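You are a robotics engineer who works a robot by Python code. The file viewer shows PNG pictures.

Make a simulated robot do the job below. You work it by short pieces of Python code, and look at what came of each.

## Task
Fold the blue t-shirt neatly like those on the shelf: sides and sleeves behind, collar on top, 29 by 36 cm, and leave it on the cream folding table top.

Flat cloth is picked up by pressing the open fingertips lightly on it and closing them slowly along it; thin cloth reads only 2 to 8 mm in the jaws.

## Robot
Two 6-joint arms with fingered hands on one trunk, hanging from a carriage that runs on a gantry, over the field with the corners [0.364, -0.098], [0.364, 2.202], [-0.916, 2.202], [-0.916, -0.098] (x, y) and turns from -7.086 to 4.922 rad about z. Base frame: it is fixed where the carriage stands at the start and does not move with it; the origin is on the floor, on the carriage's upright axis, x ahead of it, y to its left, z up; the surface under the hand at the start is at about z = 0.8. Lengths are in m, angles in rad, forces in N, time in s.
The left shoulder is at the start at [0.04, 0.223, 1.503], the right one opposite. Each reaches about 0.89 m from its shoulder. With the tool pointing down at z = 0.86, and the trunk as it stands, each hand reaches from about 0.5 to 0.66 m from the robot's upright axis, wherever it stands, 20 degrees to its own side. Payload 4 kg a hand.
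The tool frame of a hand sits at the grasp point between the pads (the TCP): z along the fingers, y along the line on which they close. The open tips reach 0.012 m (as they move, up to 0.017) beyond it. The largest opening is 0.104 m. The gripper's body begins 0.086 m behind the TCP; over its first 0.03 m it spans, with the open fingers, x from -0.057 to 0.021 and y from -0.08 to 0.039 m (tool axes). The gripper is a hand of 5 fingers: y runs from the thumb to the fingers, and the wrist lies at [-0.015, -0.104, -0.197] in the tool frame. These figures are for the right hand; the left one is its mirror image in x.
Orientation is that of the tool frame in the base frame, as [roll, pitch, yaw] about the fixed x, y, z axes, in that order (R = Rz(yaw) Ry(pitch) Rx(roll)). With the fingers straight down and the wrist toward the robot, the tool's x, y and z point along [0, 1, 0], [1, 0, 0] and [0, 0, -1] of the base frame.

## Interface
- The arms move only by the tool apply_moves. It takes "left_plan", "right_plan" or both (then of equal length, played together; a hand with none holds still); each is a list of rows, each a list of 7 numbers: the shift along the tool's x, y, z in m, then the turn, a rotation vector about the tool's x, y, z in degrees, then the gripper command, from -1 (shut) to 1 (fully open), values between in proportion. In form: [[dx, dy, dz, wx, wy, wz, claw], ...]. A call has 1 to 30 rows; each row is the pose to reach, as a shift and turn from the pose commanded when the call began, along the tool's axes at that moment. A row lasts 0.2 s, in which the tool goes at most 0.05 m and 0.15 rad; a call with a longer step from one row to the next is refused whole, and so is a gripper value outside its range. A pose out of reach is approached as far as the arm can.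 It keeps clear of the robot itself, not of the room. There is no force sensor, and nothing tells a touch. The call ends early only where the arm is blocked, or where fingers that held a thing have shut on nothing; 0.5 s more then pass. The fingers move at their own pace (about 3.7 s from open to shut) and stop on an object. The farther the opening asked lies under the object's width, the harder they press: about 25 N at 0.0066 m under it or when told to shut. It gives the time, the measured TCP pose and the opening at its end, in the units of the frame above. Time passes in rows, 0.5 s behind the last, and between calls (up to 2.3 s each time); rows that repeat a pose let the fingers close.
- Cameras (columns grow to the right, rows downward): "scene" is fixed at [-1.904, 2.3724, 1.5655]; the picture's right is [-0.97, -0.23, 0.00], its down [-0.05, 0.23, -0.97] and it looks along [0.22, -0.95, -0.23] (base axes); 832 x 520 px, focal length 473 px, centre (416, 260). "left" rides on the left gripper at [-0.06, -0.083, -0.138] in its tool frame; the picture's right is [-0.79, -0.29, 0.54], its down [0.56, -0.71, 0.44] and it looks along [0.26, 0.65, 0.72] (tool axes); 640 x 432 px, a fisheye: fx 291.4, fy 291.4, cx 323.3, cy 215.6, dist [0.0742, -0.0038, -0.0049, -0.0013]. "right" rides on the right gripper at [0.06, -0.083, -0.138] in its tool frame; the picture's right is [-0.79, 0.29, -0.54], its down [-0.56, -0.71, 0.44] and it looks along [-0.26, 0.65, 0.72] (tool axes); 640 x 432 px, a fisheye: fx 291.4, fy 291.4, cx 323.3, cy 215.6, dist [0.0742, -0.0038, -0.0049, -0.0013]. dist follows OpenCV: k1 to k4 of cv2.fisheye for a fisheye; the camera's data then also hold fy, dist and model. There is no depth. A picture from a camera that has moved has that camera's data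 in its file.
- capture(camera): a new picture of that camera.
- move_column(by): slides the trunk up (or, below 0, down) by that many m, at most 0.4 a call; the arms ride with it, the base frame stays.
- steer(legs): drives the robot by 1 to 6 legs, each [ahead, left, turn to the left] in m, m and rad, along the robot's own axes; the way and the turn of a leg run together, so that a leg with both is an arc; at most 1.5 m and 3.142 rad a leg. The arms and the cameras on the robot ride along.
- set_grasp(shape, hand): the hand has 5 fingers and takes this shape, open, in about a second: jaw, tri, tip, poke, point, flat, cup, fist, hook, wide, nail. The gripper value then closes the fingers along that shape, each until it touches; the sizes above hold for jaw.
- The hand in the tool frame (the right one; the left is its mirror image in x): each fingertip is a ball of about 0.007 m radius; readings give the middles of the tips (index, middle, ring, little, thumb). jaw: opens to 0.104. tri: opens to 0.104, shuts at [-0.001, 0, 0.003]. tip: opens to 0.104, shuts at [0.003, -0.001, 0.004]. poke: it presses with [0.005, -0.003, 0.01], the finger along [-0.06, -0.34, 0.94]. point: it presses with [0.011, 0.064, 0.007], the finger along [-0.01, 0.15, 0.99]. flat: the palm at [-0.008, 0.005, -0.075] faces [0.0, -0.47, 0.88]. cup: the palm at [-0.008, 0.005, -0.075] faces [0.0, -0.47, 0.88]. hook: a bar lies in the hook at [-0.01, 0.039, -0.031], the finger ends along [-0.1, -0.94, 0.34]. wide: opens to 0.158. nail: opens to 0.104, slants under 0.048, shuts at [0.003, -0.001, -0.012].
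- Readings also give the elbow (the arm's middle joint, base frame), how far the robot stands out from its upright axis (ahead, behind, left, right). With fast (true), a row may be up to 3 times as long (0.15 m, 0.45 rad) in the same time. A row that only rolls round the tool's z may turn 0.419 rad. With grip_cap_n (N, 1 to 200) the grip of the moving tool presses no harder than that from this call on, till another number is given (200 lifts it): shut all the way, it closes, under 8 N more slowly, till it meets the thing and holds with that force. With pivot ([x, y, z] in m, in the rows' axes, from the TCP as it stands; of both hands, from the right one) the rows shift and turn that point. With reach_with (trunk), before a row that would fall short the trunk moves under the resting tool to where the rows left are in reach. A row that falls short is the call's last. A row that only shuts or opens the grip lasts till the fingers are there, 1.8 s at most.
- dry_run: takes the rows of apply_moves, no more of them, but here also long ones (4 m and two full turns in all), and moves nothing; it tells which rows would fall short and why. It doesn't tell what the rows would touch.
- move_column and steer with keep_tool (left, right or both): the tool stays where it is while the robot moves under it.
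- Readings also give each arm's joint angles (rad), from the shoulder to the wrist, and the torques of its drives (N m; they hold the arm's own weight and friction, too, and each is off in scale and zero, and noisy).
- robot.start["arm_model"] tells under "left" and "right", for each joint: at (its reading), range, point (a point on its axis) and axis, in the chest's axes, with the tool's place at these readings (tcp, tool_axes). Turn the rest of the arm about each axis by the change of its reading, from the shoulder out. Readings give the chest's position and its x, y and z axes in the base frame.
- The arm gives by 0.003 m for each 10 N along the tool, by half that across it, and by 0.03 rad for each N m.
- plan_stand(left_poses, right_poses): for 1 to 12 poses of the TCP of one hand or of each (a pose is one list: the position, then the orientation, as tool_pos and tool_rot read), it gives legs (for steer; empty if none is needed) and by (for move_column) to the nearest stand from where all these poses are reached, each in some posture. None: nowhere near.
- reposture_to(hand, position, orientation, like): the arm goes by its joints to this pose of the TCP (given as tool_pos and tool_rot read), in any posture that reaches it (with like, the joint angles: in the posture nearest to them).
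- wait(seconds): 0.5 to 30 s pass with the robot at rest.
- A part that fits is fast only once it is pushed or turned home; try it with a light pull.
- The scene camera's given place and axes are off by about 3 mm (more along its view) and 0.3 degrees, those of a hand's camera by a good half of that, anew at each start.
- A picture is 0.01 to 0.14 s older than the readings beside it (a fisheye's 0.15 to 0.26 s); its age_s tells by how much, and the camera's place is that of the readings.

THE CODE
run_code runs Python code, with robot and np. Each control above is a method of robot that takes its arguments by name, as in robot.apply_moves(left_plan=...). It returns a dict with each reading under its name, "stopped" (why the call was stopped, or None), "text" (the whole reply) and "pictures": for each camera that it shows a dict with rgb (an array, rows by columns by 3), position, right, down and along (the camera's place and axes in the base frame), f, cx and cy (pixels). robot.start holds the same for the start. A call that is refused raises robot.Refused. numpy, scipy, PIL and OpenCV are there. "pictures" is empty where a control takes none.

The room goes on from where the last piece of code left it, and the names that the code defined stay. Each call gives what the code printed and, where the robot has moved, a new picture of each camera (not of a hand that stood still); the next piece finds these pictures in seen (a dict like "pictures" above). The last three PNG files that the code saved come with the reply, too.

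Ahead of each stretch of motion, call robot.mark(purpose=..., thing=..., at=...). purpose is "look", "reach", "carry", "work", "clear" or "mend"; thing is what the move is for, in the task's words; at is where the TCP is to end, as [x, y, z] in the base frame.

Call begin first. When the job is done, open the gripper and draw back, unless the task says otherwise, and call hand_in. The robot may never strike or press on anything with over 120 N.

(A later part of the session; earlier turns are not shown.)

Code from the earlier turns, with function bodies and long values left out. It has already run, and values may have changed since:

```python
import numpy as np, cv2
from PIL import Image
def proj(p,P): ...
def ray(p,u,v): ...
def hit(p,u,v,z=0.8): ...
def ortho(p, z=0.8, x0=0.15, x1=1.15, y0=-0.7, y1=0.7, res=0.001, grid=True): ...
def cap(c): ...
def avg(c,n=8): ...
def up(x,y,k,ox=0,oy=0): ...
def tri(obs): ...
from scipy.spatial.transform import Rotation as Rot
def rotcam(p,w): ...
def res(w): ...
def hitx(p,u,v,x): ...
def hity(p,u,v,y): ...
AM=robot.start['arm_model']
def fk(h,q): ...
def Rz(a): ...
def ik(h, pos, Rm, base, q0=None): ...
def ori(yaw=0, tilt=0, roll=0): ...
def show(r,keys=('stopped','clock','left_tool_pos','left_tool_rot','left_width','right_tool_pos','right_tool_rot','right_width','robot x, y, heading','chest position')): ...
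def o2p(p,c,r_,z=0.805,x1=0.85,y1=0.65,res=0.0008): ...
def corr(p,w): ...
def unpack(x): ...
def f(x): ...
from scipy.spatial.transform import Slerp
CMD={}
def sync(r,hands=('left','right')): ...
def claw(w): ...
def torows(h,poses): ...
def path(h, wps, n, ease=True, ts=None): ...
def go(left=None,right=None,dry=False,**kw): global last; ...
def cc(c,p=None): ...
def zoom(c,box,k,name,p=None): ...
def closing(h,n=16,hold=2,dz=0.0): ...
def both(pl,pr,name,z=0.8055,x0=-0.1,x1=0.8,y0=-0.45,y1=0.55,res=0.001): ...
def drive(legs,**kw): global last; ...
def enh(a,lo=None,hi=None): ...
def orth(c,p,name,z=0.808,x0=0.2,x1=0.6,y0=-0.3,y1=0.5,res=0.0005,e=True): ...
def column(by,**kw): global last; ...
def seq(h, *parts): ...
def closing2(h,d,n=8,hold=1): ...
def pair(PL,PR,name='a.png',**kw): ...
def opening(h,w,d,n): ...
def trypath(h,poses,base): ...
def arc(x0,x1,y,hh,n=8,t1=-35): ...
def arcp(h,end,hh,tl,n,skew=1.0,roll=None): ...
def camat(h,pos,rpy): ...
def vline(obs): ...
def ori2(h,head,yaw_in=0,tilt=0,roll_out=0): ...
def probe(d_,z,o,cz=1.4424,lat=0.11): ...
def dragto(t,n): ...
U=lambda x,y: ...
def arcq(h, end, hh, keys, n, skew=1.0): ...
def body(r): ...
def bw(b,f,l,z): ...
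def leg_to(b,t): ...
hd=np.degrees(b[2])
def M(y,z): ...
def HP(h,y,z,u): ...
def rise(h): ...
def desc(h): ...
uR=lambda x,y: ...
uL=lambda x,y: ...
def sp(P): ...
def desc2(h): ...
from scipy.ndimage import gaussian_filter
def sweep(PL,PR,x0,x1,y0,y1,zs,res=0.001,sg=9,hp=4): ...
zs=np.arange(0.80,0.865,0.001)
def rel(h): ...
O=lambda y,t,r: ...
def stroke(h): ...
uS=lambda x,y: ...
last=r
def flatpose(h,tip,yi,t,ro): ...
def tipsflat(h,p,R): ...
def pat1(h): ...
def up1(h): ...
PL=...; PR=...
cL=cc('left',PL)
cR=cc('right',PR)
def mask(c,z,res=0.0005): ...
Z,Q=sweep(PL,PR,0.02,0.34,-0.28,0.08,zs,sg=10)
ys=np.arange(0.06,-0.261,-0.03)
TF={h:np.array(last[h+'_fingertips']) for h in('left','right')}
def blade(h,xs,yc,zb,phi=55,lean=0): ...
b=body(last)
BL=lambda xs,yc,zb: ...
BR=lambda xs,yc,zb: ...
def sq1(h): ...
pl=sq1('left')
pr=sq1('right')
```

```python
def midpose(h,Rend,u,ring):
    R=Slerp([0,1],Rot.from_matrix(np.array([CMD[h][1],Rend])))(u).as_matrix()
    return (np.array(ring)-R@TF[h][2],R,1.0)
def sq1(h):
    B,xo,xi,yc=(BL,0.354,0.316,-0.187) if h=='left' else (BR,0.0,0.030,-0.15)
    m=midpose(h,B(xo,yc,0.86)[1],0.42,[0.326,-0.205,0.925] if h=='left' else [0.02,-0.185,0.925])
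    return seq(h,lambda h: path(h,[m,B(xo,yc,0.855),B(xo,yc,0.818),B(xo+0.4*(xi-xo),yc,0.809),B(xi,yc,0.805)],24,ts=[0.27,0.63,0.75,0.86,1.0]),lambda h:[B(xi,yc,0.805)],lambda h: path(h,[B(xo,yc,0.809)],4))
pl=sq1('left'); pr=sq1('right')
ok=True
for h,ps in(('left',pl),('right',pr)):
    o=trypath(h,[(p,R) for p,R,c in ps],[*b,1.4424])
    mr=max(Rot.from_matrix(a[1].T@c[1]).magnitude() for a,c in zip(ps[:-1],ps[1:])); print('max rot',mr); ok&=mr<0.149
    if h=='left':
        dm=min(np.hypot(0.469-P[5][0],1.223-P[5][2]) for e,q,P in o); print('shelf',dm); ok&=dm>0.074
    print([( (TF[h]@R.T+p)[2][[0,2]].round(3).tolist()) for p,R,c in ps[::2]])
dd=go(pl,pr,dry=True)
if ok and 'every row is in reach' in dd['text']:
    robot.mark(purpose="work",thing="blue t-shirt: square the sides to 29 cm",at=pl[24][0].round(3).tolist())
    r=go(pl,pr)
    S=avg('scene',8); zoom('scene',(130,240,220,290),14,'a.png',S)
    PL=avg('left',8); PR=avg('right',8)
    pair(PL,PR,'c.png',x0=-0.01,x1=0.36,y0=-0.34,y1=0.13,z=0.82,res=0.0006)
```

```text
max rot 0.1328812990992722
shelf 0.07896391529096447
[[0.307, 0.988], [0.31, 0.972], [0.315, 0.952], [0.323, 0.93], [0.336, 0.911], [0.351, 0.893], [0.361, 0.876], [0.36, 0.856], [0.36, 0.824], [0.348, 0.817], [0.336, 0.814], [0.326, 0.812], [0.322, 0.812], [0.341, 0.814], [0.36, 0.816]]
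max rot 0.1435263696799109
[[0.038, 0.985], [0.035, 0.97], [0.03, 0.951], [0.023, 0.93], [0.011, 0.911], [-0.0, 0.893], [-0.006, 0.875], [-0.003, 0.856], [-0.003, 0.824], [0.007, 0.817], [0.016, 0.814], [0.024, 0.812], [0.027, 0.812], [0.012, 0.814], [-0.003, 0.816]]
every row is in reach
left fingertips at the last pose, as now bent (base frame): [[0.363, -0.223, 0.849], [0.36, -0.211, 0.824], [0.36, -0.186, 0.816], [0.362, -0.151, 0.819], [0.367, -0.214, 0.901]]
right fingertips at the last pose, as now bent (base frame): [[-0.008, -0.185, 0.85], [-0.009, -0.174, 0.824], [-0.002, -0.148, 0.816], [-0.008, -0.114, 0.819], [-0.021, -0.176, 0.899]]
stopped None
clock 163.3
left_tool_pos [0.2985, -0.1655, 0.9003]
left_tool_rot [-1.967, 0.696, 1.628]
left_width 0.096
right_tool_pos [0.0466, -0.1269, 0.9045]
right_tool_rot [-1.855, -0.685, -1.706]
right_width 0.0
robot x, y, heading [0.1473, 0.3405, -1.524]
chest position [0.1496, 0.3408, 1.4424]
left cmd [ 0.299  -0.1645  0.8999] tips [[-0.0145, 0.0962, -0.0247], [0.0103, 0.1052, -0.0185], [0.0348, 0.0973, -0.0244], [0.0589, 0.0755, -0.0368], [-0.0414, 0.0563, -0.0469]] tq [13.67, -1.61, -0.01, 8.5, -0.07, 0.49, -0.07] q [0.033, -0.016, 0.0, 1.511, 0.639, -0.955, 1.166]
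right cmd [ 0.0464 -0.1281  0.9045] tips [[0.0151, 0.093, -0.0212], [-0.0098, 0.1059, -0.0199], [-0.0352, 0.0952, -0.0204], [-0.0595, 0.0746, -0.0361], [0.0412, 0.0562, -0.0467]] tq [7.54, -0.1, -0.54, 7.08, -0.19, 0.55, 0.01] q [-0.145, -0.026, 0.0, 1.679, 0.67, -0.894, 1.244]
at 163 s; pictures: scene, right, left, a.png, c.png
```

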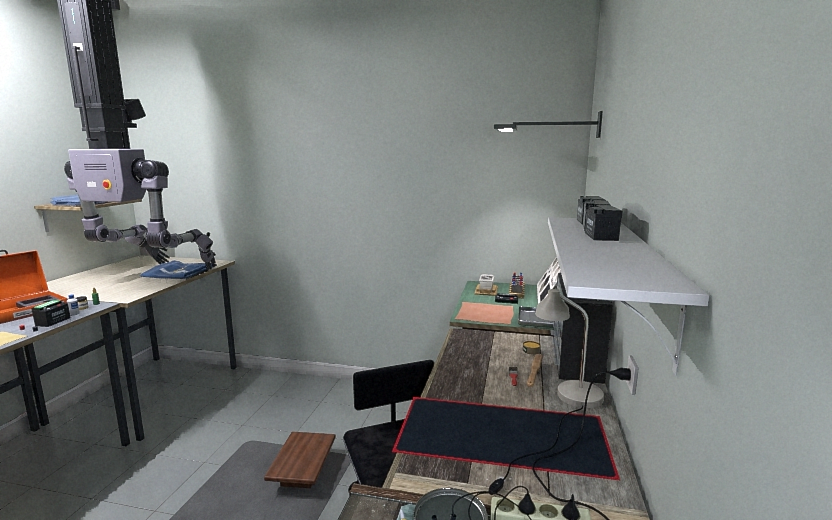

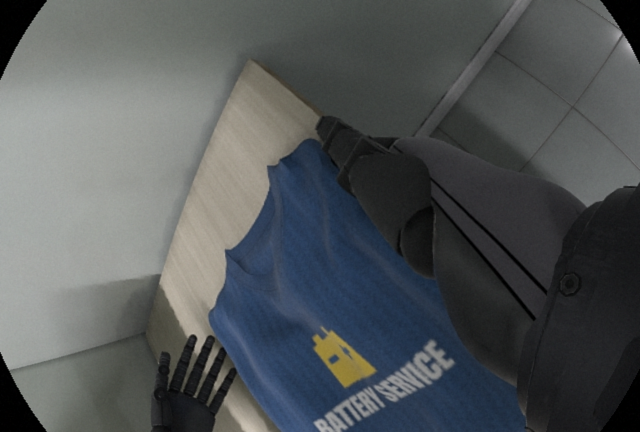

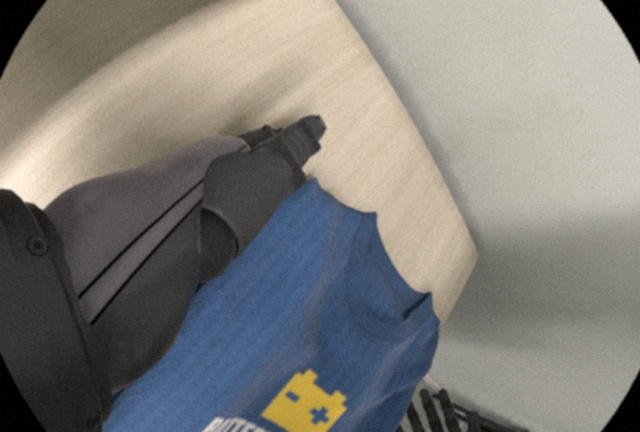

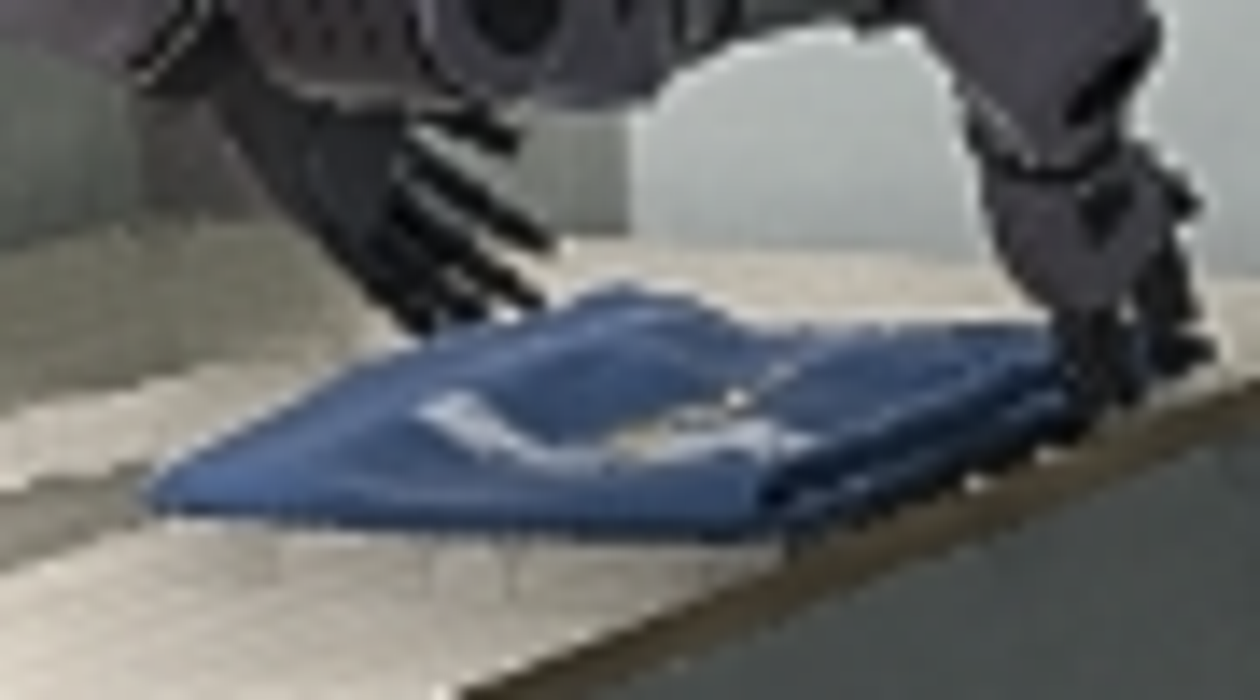

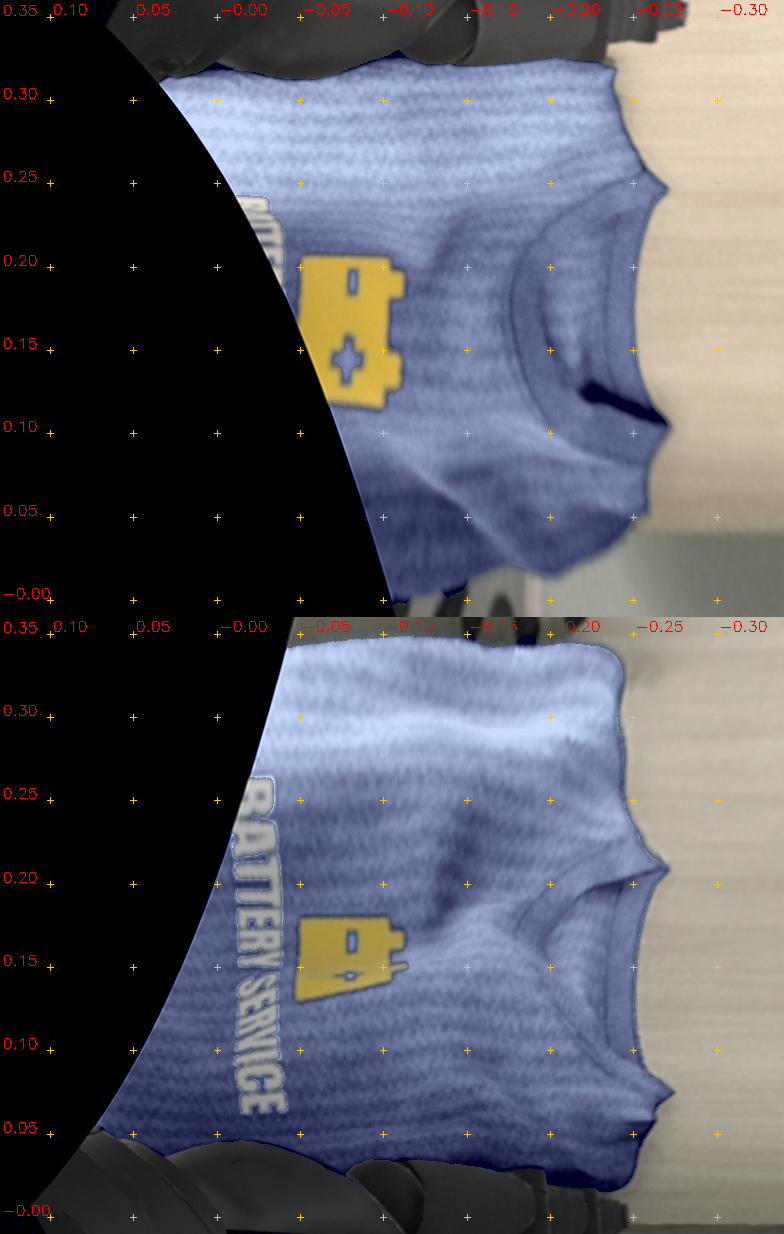

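```python
cL=cc('left',PL); cR=cc('right',PR); print(cL['position'].round(3),cR['position'].round(3))
Image.fromarray(enh(np.array(Image.fromarray(PR['rgb']).crop((170,110,430,432)).resize((1040,1288),Image.BICUBIC)))).save('a.png')
Image.fromarray(enh(np.array(Image.fromarray(PL['rgb']).crop((190,150,470,432)).resize((1120,1128),Image.BICUBIC)))).save('b.png')
Z,Q=sweep(PL,PR,0.02,0.34,-0.28,0.0,zs,sg=10)
ys=np.arange(-0.06,-0.261,-0.03); print('     ',' '.join('%7.3f'%y for y in ys))
for x in np.arange(0.31,0.03,-0.02):
    print('%.3f'%x,' '.join('%4d/%2d'%((Z[int((0.34-x)/0.001),int((0.0-y)/0.001)]-0.8)*1000+0.5,Q[int((0.34-x)/0.001),int((0.0-y)/0.001)]*100) for y in ys))
```

```text
[ 0.39  -0.123  1.037] [-0.06  -0.082  1.036]
       -0.060  -0.090  -0.120  -0.150  -0.180  -0.210  -0.240
0.310   15/43    9/48   10/54   10/43    6/45    9/56   33/47
0.290   15/52   51/36   15/40   32/31    8/29   21/35   19/67
0.270   32/51   63/40   21/35   57/31   42/38    0/26    7/37
0.250   15/26   43/37   10/37   57/26   41/33    0/24    7/33
0.230   20/20   42/37   57/14   14/21   29/24   10/33    5/29
0.210    6/45    7/46   63/21    8/29   20/38   34/26    5/30
0.190    6/84    7/73    8/49   62/26   34/16   30/23   49/29
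0.170    7/53    8/49   10/47   25/21    1/15   20/30   54/34
0.150   13/42   33/36   35/27   18/35    9/28   50/32   20/55
0.130    0/11   29/28   27/23   20/39    9/36   29/28    5/31
0.110    9/ 9   19/23   49/28   29/42   38/32   64/19    3/42
0.090   27/ 4    2/15    4/24   30/38   38/38   27/33    1/36
0.070   28/ 4   23/13   61/13    4/44    5/23   28/46    3/32
0.050   29/ 0   11/15   42/22   38/12   46/22    6/26   63/33
0.030   50/ 0   28/15   35/27    7/21   57/24   31/23    5/37
at 163 s; pictures: a.png, b.png
```

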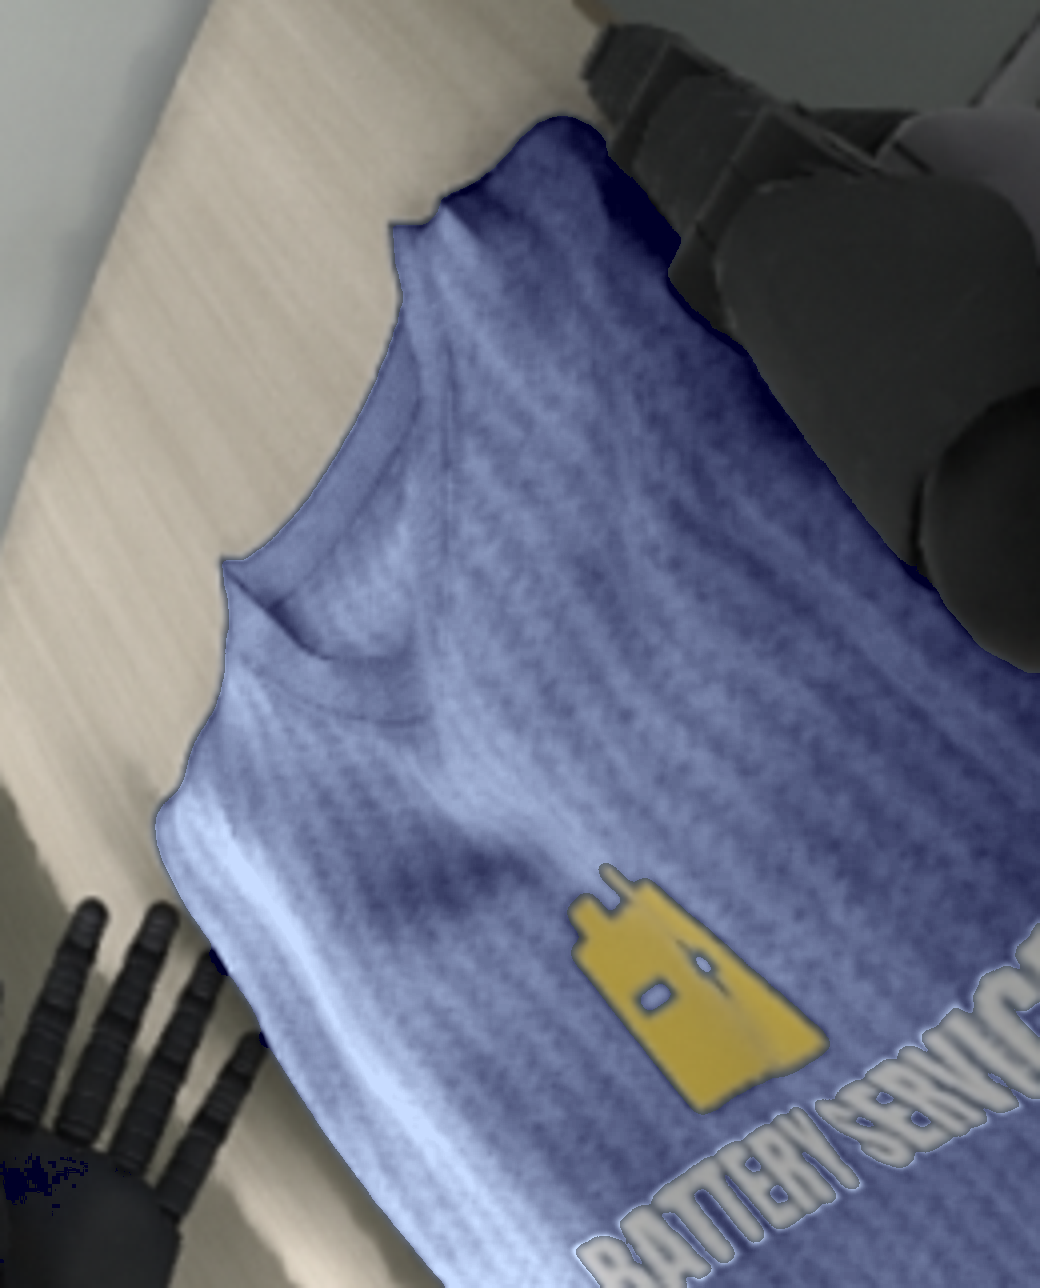

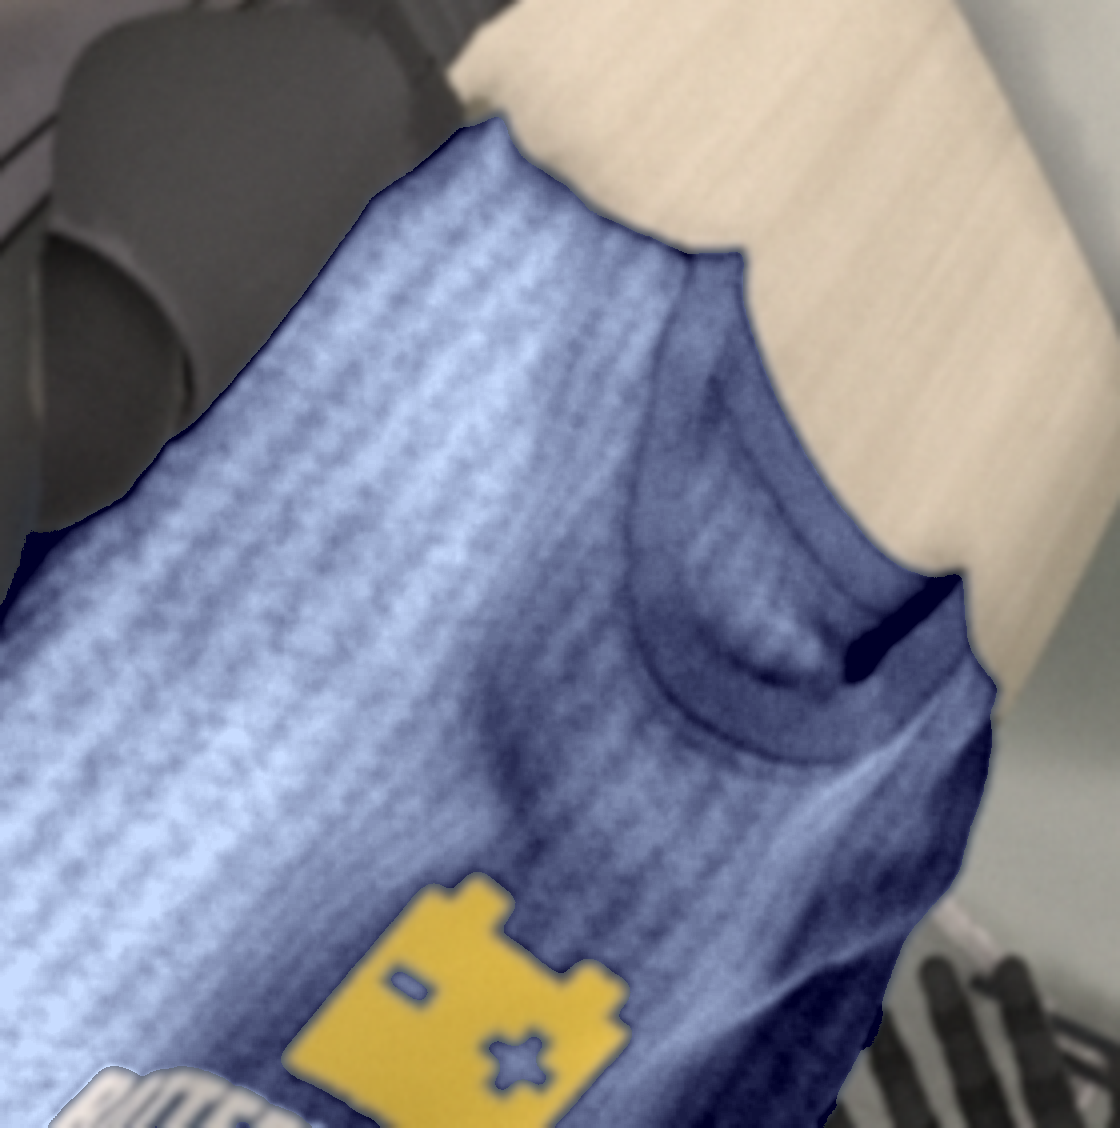

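```python
uR=lambda x,y: up(x,y,4,170,110); uL=lambda x,y: up(x,y,4,190,150)
for k,(a,b_) in {'far neck':((223,558),(743,252)),'near neck':((391,224),(962,575)),'near bump':((442,199),(997,690)),'batt BL':((703,1112),(283,1060)),'batt TR':((648,880),(631,1033)),'minus':((656,996),(409,986)),'far corner':((172,797),(499,116))}.items():
    X,e=tri([(cR,uR(*a)),(cL,uL(*b_))]); print(k,X.round(3),np.round(e,4))
for z in (0.81,0.82,0.83):
    print(z,'far edge R',[hit(cR,*uR(*p),z=z)[:2].round(3).tolist() for p in [(156,825),(180,895),(260,1030),(350,1170)]],'near R',hit(cR,*uR(590,125),z=z)[:2].round(3))
```

```text
far neck [ 0.232 -0.286  0.799] [0.0017 0.0017]
near neck [ 0.083 -0.284  0.805] [0.0024 0.0024]
near bump [ 0.056 -0.258  0.823] [0.002 0.002]
batt BL [ 0.194 -0.047  0.806] [0.0006 0.0006]
batt TR [ 0.13  -0.102  0.832] [0.0007 0.0007]
minus [ 0.179 -0.08   0.807] [0.001 0.001]
far corner [ 0.317 -0.242  0.816] [0.0015 0.0015]
0.81 far edge R [[0.35, -0.249], [0.363, -0.222], [0.365, -0.159], [0.367, -0.095]] near R [ 0.019 -0.243]
0.82 far edge R [[0.332, -0.241], [0.344, -0.215], [0.346, -0.156], [0.349, -0.095]] near R [ 0.015 -0.235]
0.83 far edge R [[0.314, -0.234], [0.325, -0.209], [0.327, -0.152], [0.33, -0.094]] near R [ 0.012 -0.228]
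at 163 s; pictures: none, as the robot has not moved
```

```python
robot.mark(purpose="clear",thing="blue t-shirt",at=[0.17,-0.10,1.0])
def out(h):
    x=0.295 if h=='left' else 0.04
    Re=ori2(h,hd,16,-10,21)
    B,xo,yc=(BL,0.354,-0.187) if h=='left' else (BR,0.0,-0.15)
    m0=midpose(h,Re,0.12,[0.36,-0.187,0.86] if h=='left' else [-0.004,-0.152,0.86])
    m=midpose(h,Re,0.58,[0.326,-0.205,0.925] if h=='left' else [0.02,-0.185,0.925])
    return path(h,[m0,m,([x,-0.10,1.0],Re,1.0)],17,ts=[0.2,0.58,1.0])
pl=out('left'); pr=out('right'); ok=True
for h,ps in(('left',pl),('right',pr)):
    o=trypath(h,[(p,R) for p,R,c in ps],[*b,1.4424])
    mr=max(Rot.from_matrix(a[1].T@c[1]).magnitude() for a,c in zip(ps[:-1],ps[1:])); print('max rot',mr); ok&=mr<0.149
    if h=='left':
        dm=min(np.hypot(0.469-P[5][0],1.223-P[5][2]) for e,q,P in o); print('shelf',dm); ok&=dm>0.074
    print([( (TF[h]@R.T+p)[2][[0,2]].round(3).tolist()) for p,R,c in ps[::2]])
dd=go(pl,pr,dry=True)
def measure(PL,PR):
    cL=cc('left',PL); cR=cc('right',PR)
    for z in (0.81,0.82):
        mL=mask(cL,z); mR=mask(cR,z); X=0.36-np.arange(mL.shape[0])*0.0005; Y=0.12-np.arange(mL.shape[1])*0.0005
        m=np.where((X>0.17)[:,None],mL,mR)
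        m=np.where(((X>0.17)[:,None])&((Y>0.03)[None,:]),mR,m); m=np.where(((X<0.06)[:,None])&((Y>0.05)[None,:]),mL&(X>0.018)[:,None],m)
        ii,jj=np.nonzero(m); P=np.c_[X[ii],Y[jj]].astype(np.float32)
        rc=cv2.minAreaRect(P); print(z,'rect',np.round(rc[1],4),round(rc[2],1),'aabb',P.min(0).round(3),P.max(0).round(3))
    for y in np.arange(0.06,-0.251,-0.03):
        j=int((0.12-y)/0.0005); xs=X[m[:,j]>0]; print('  y %.2f near %.3f far %.3f w %.3f'%(y,xs.min(),xs.max(),xs.max()-xs.min()))
if ok and 'every row is in reach' in dd['text']:
    r=go(pl,pr)
    S=avg('scene',8); zoom('scene',(130,240,220,290),14,'a.png',S)
    PL=avg('left',8); PR=avg('right',8)
    pair(PL,PR,'c.png',x0=-0.01,x1=0.36,y0=-0.34,y1=0.13,z=0.82,res=0.0006); measure(PL,PR)
```

```text
max rot 0.14105928161267686
shelf 0.07672831026318684
[[0.361, 0.824], [0.361, 0.846], [0.359, 0.869], [0.347, 0.893], [0.33, 0.917], [0.319, 0.942], [0.312, 0.964], [0.308, 0.982], [0.306, 0.994]]
max rot 0.15235948727742837
[[-0.004, 0.824], [-0.004, 0.846], [-0.004, 0.869], [0.003, 0.893], [0.016, 0.917], [0.027, 0.942], [0.033, 0.963], [0.037, 0.98], [0.039, 0.991]]
every row is in reach
left fingertips at the last pose, as now bent (base frame): [[0.261, -0.194, 1.013], [0.28, -0.207, 0.997], [0.306, -0.205, 0.994], [0.338, -0.194, 1.001], [0.256, -0.156, 1.049]]
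right fingertips at the last pose, as now bent (base frame): [[0.082, -0.186, 1.01], [0.065, -0.205, 0.998], [0.039, -0.202, 0.991], [0.006, -0.196, 1.0], [0.084, -0.151, 1.049]]
at 163 s; pictures: scene
```

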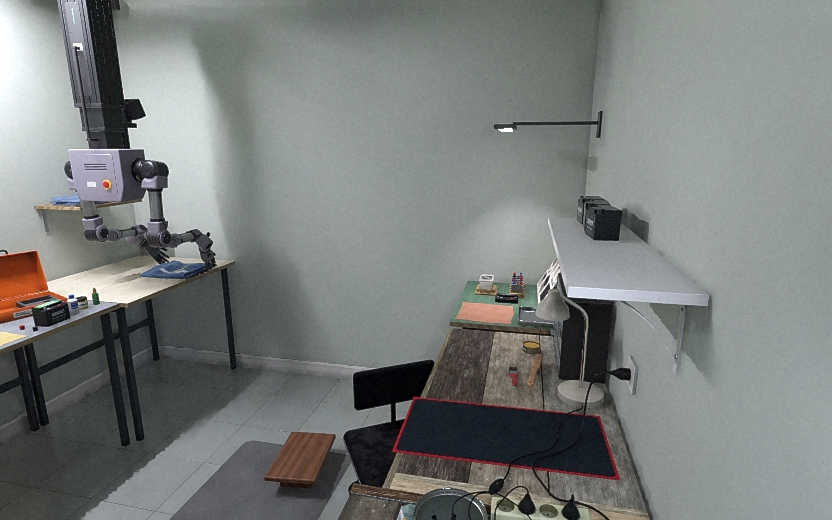

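```python
def out(h):
    x=0.295 if h=='left' else 0.04
    Re=ori2(h,hd,16,-10,21)
    m0=midpose(h,Re,0.12,[0.36,-0.187,0.86] if h=='left' else [-0.004,-0.152,0.86])
    m=midpose(h,Re,0.58,[0.326,-0.205,0.925] if h=='left' else [0.02,-0.185,0.925])
    return path(h,[m0,m,([x,-0.10,1.0],Re,1.0)],18,ts=[0.2,0.58,1.0])
pl=out('left'); pr=out('right')
dd=go(pl,pr,dry=True)
if 'every row is in reach' in dd['text']:
    r=go(pl,pr)
    S=avg('scene',8); zoom('scene',(130,240,220,290),14,'a.png',S)
    PL=avg('left',8); PR=avg('right',8)
    pair(PL,PR,'c.png',x0=-0.01,x1=0.36,y0=-0.34,y1=0.13,z=0.82,res=0.0006); measure(PL,PR)
```

```text
every row is in reach
left fingertips at the last pose, as now bent (base frame): [[0.261, -0.194, 1.013], [0.28, -0.207, 0.997], [0.306, -0.205, 0.994], [0.338, -0.194, 1.001], [0.256, -0.156, 1.049]]
right fingertips at the last pose, as now bent (base frame): [[0.082, -0.186, 1.01], [0.065, -0.205, 0.998], [0.039, -0.202, 0.991], [0.006, -0.196, 1.0], [0.084, -0.151, 1.049]]
stopped None
clock 167.3
left_tool_pos [0.295, -0.1008, 0.9999]
left_tool_rot [-2.967, 0.37, -0.231]
left_width 0.096
right_tool_pos [0.0396, -0.0993, 1.0007]
right_tool_rot [-2.969, -0.37, 0.325]
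right_width 0.0
robot x, y, heading [0.1473, 0.3405, -1.524]
chest position [0.1496, 0.3407, 1.4423]
left cmd [ 0.295 -0.1    1.   ] tips [[-0.0145, 0.0962, -0.0247], [0.0103, 0.1052, -0.0185], [0.0348, 0.0973, -0.0244], [0.0589, 0.0755, -0.0368], [-0.0414, 0.0563, -0.0469]] tq [15.91, -3.24, -0.55, 7.41, 0.19, 0.36, 0.1] q [0.11, -0.18, 0.0, 1.922, 0.276, -1.649, -0.124]
right cmd [ 0.04 -0.1   1.  ] tips [[0.0151, 0.093, -0.0212], [-0.0098, 0.1059, -0.0199], [-0.0352, 0.0952, -0.0204], [-0.0595, 0.0746, -0.0361], [0.0412, 0.0562, -0.0467]] tq [10.27, -2.14, -0.59, 6.31, -0.04, 0.47, 0.09] q [0.075, -0.173, 0.0, 1.969, 0.286, -1.663, -0.127]
0.81 rect [0.3106 0.3643] 2.4 aabb [ 0.014 -0.283] [0.33  0.084]
0.82 rect [0.3098 0.3545] 2.4 aabb [ 0.014 -0.276] [0.33  0.081]
  y 0.06 near 0.018 far 0.307 w 0.289
  y 0.03 near 0.015 far 0.321 w 0.306
  y 0.00 near 0.014 far 0.322 w 0.307
  y -0.03 near 0.015 far 0.323 w 0.308
  y -0.06 near 0.015 far 0.322 w 0.307
  y -0.09 near 0.016 far 0.324 w 0.307
  y -0.12 near 0.018 far 0.327 w 0.308
  y -0.15 near 0.024 far 0.328 w 0.304
  y -0.18 near 0.023 far 0.329 w 0.306
  y -0.21 near 0.023 far 0.329 w 0.305
  y -0.24 near 0.023 far 0.322 w 0.299
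at 167 s; pictures: scene, right, left, a.png, c.png
```

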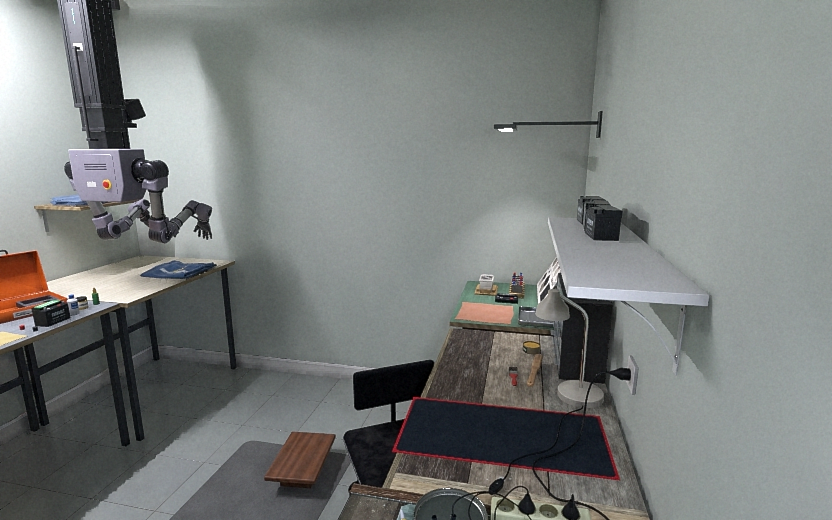

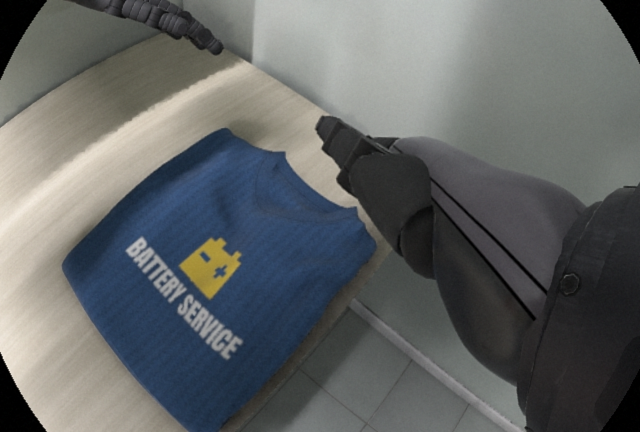

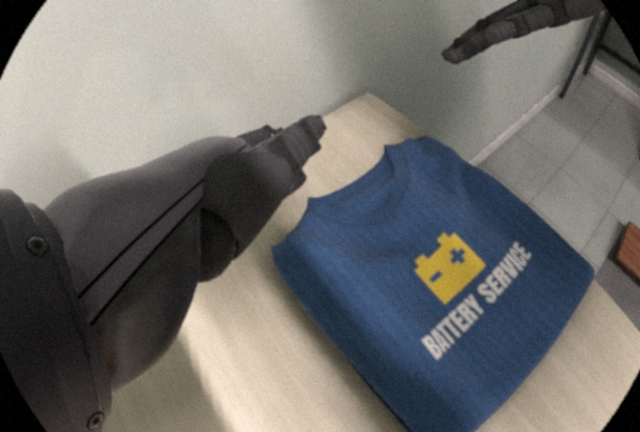

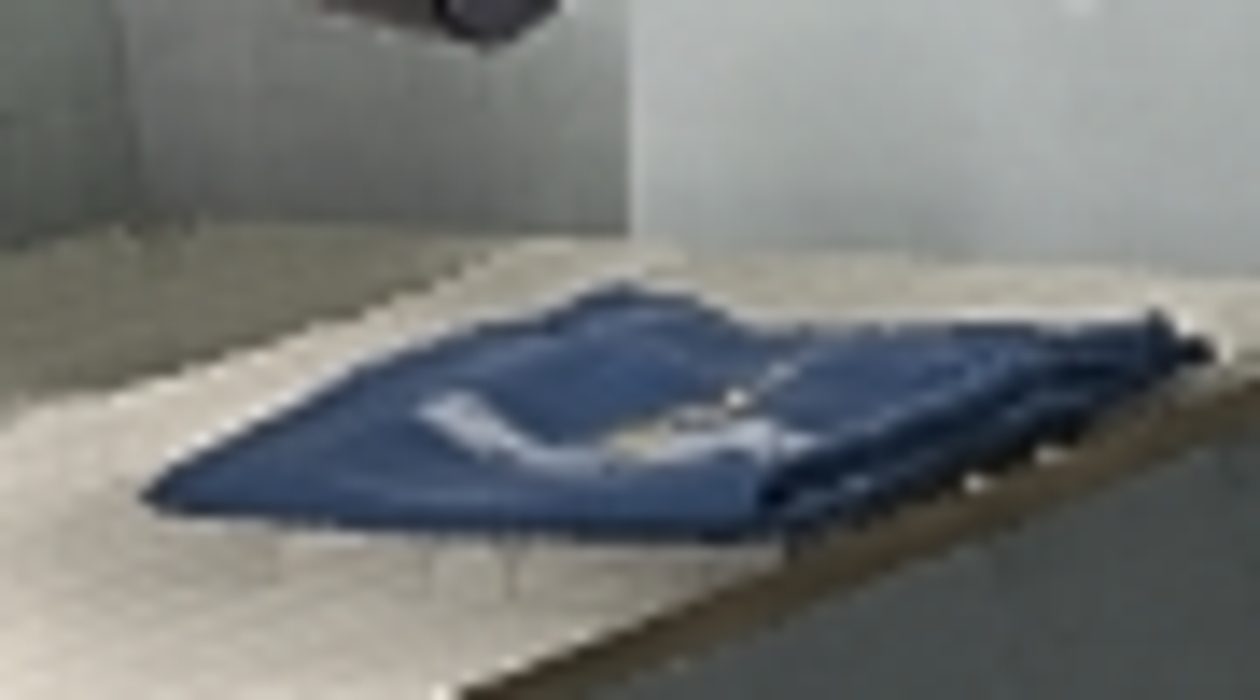

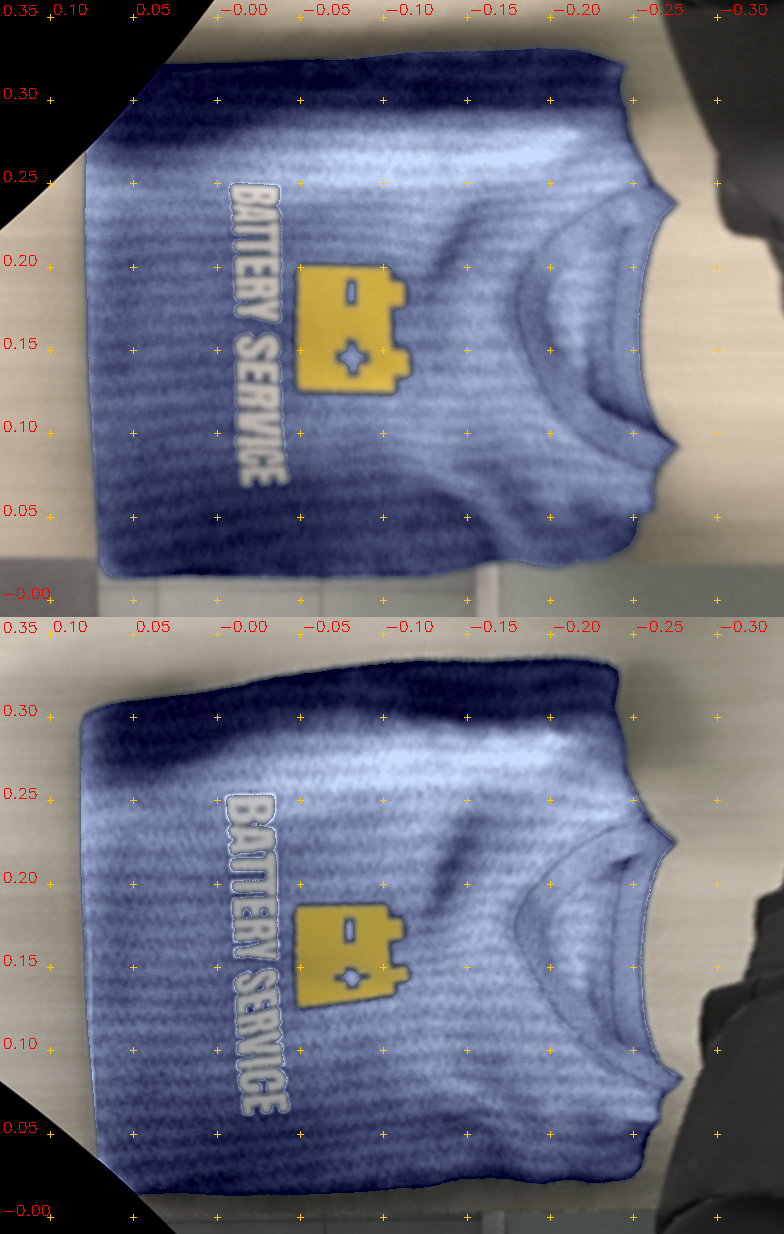

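```python
def edgeprof(c,z,y0,y1,x0,x1,res=0.0005):
    o=ortho(c,z,x0,x1,y0,y1,res,grid=False).astype(float); X=x1-np.arange(o.shape[0])*res
    return X,o.mean(1)
for name,P_ in(('left',PL),('right',PR)):
    c=cc(name,P_)
    for y0,y1 in((-0.29,-0.26),(0.085,0.1),(-0.06,-0.02),(-0.2,-0.16)):
        X,pf=edgeprof(c,0.8,y0,y1,-0.015,0.03)
        s=(pf[:,0]-pf[:,2]); g=np.gradient(gaussian_filter(s,1.5)); i=np.argmin(g)
        print(name,y0,y1,'table edge',round(X[i],4),round(g[i],2))
cL=cc('left',PL); cR=cc('right',PR)
for y in (0.01,-0.05,-0.11,-0.2):
    X,pf=edgeprof(cL,0.82,y-0.01,y+0.01,0.30,0.35); s=pf[:,0]; i=np.argmin(np.gradient(gaussian_filter(s,1.5))); xf=X[i]
    X,pf=edgeprof(cR,0.82,y-0.01,y+0.01,0.0,0.04); s=pf[:,0]-pf[:,2]; i=np.argmax(np.gradient(gaussian_filter(s,1.5))); xn=X[i]
    print(y,'far',round(xf,4),'near',round(xn,4),round(xf-xn,4))
print(cL['position'],cR['position'])
```

```text
left -0.29 -0.26 table edge 0.0055 -0.96
left 0.085 0.1 table edge 0.009 -1.87
left -0.06 -0.02 table edge 0.021 -0.21
left -0.2 -0.16 table edge 0.0275 -0.08
right -0.29 -0.26 table edge 0.0035 -0.76
right 0.085 0.1 table edge 0.03 0.0
right -0.06 -0.02 table edge 0.0005 -0.91
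right -0.2 -0.16 table edge 0.003 -1.07
0.01 far 0.323 near 0.014 0.309
-0.05 far 0.3255 near 0.014 0.3115
-0.11 far 0.3415 near 0.0175 0.324
-0.2 far 0.331 near 0.021 0.31
[ 0.30617666 -0.0448884   1.16042588] [ 0.02015267 -0.04290744  1.16517155]
at 167 s; pictures: none, as the robot has not moved
```

```python
robot.mark(purpose="clear",thing="cream folding table",at=[-0.19,0.0,1.0])
r=drive([[-0.12,-0.35,0.0]])
for h in('left','right'): r=robot.set_grasp(shape='jaw',hand=h)
last=r; show(r)
S=avg('scene',8); zoom('scene',(0,170,260,340),5,'a.png',S)
```

```text
stopped None
clock 169.9
left_tool_pos [-0.0557, 0.0054, 0.9997]
left_tool_rot [-2.966, 0.368, -0.231]
left_width 0.096
right_tool_pos [-0.3104, 0.0072, 1.0003]
right_tool_rot [-2.967, -0.37, 0.324]
right_width 0.0
robot x, y, heading [-0.2036, 0.446, -1.526]
chest position [-0.2008, 0.4471, 1.4424]
cmd [-0.0568  0.0052  1.    ] [-0.3118  0.0057  1.    ]
stopped None
clock 172.0
left_tool_pos [-0.0558, 0.0055, 0.9998]
left_tool_rot [-2.966, 0.368, -0.229]
left_width 0.1014
right_tool_pos [-0.3105, 0.0072, 1.0003]
right_tool_rot [-2.967, -0.372, 0.324]
right_width 0.0981
robot x, y, heading [-0.204, 0.4461, -1.524]
chest position [-0.201, 0.4472, 1.4424]
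at 176 s; pictures: scene, right, left, a.png
```

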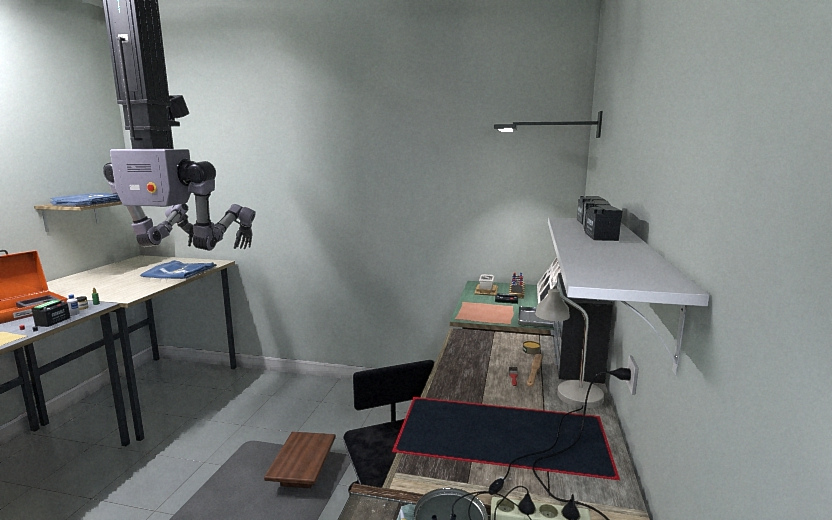

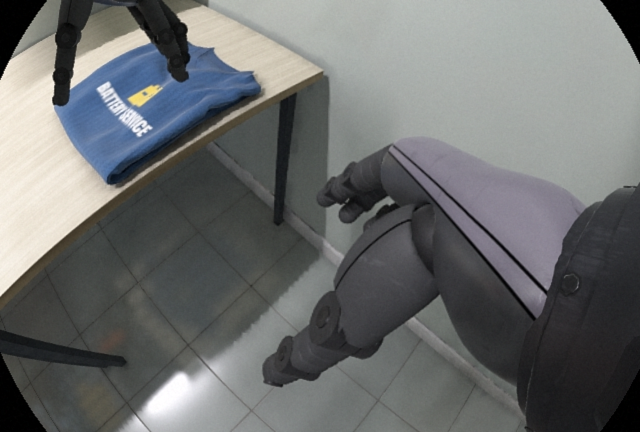

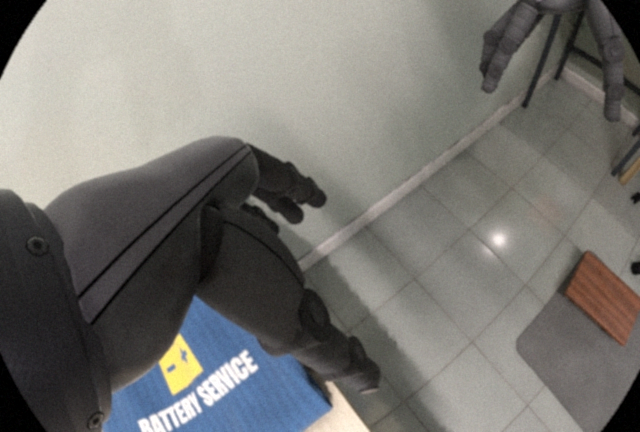

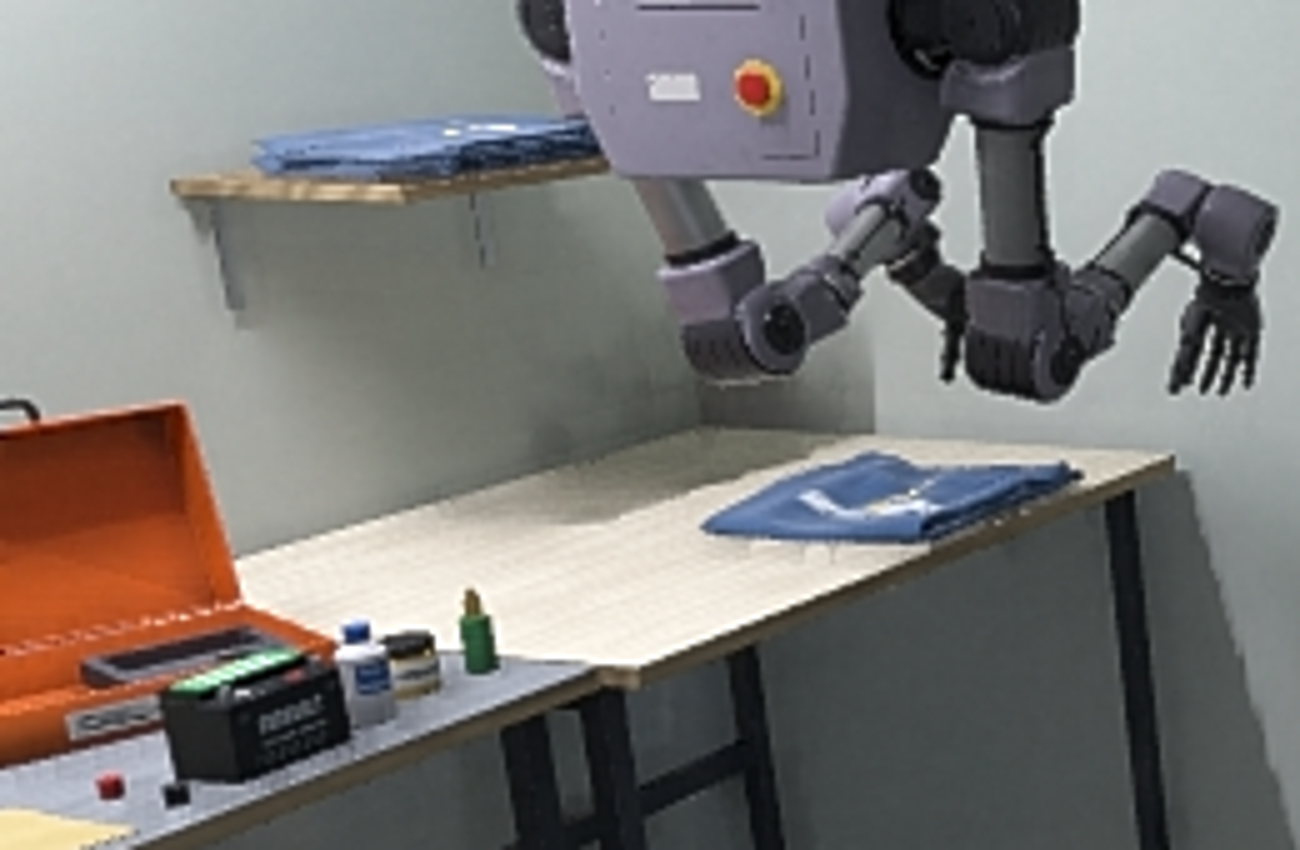

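Request:
hand_in()

```text
Handed in.
```

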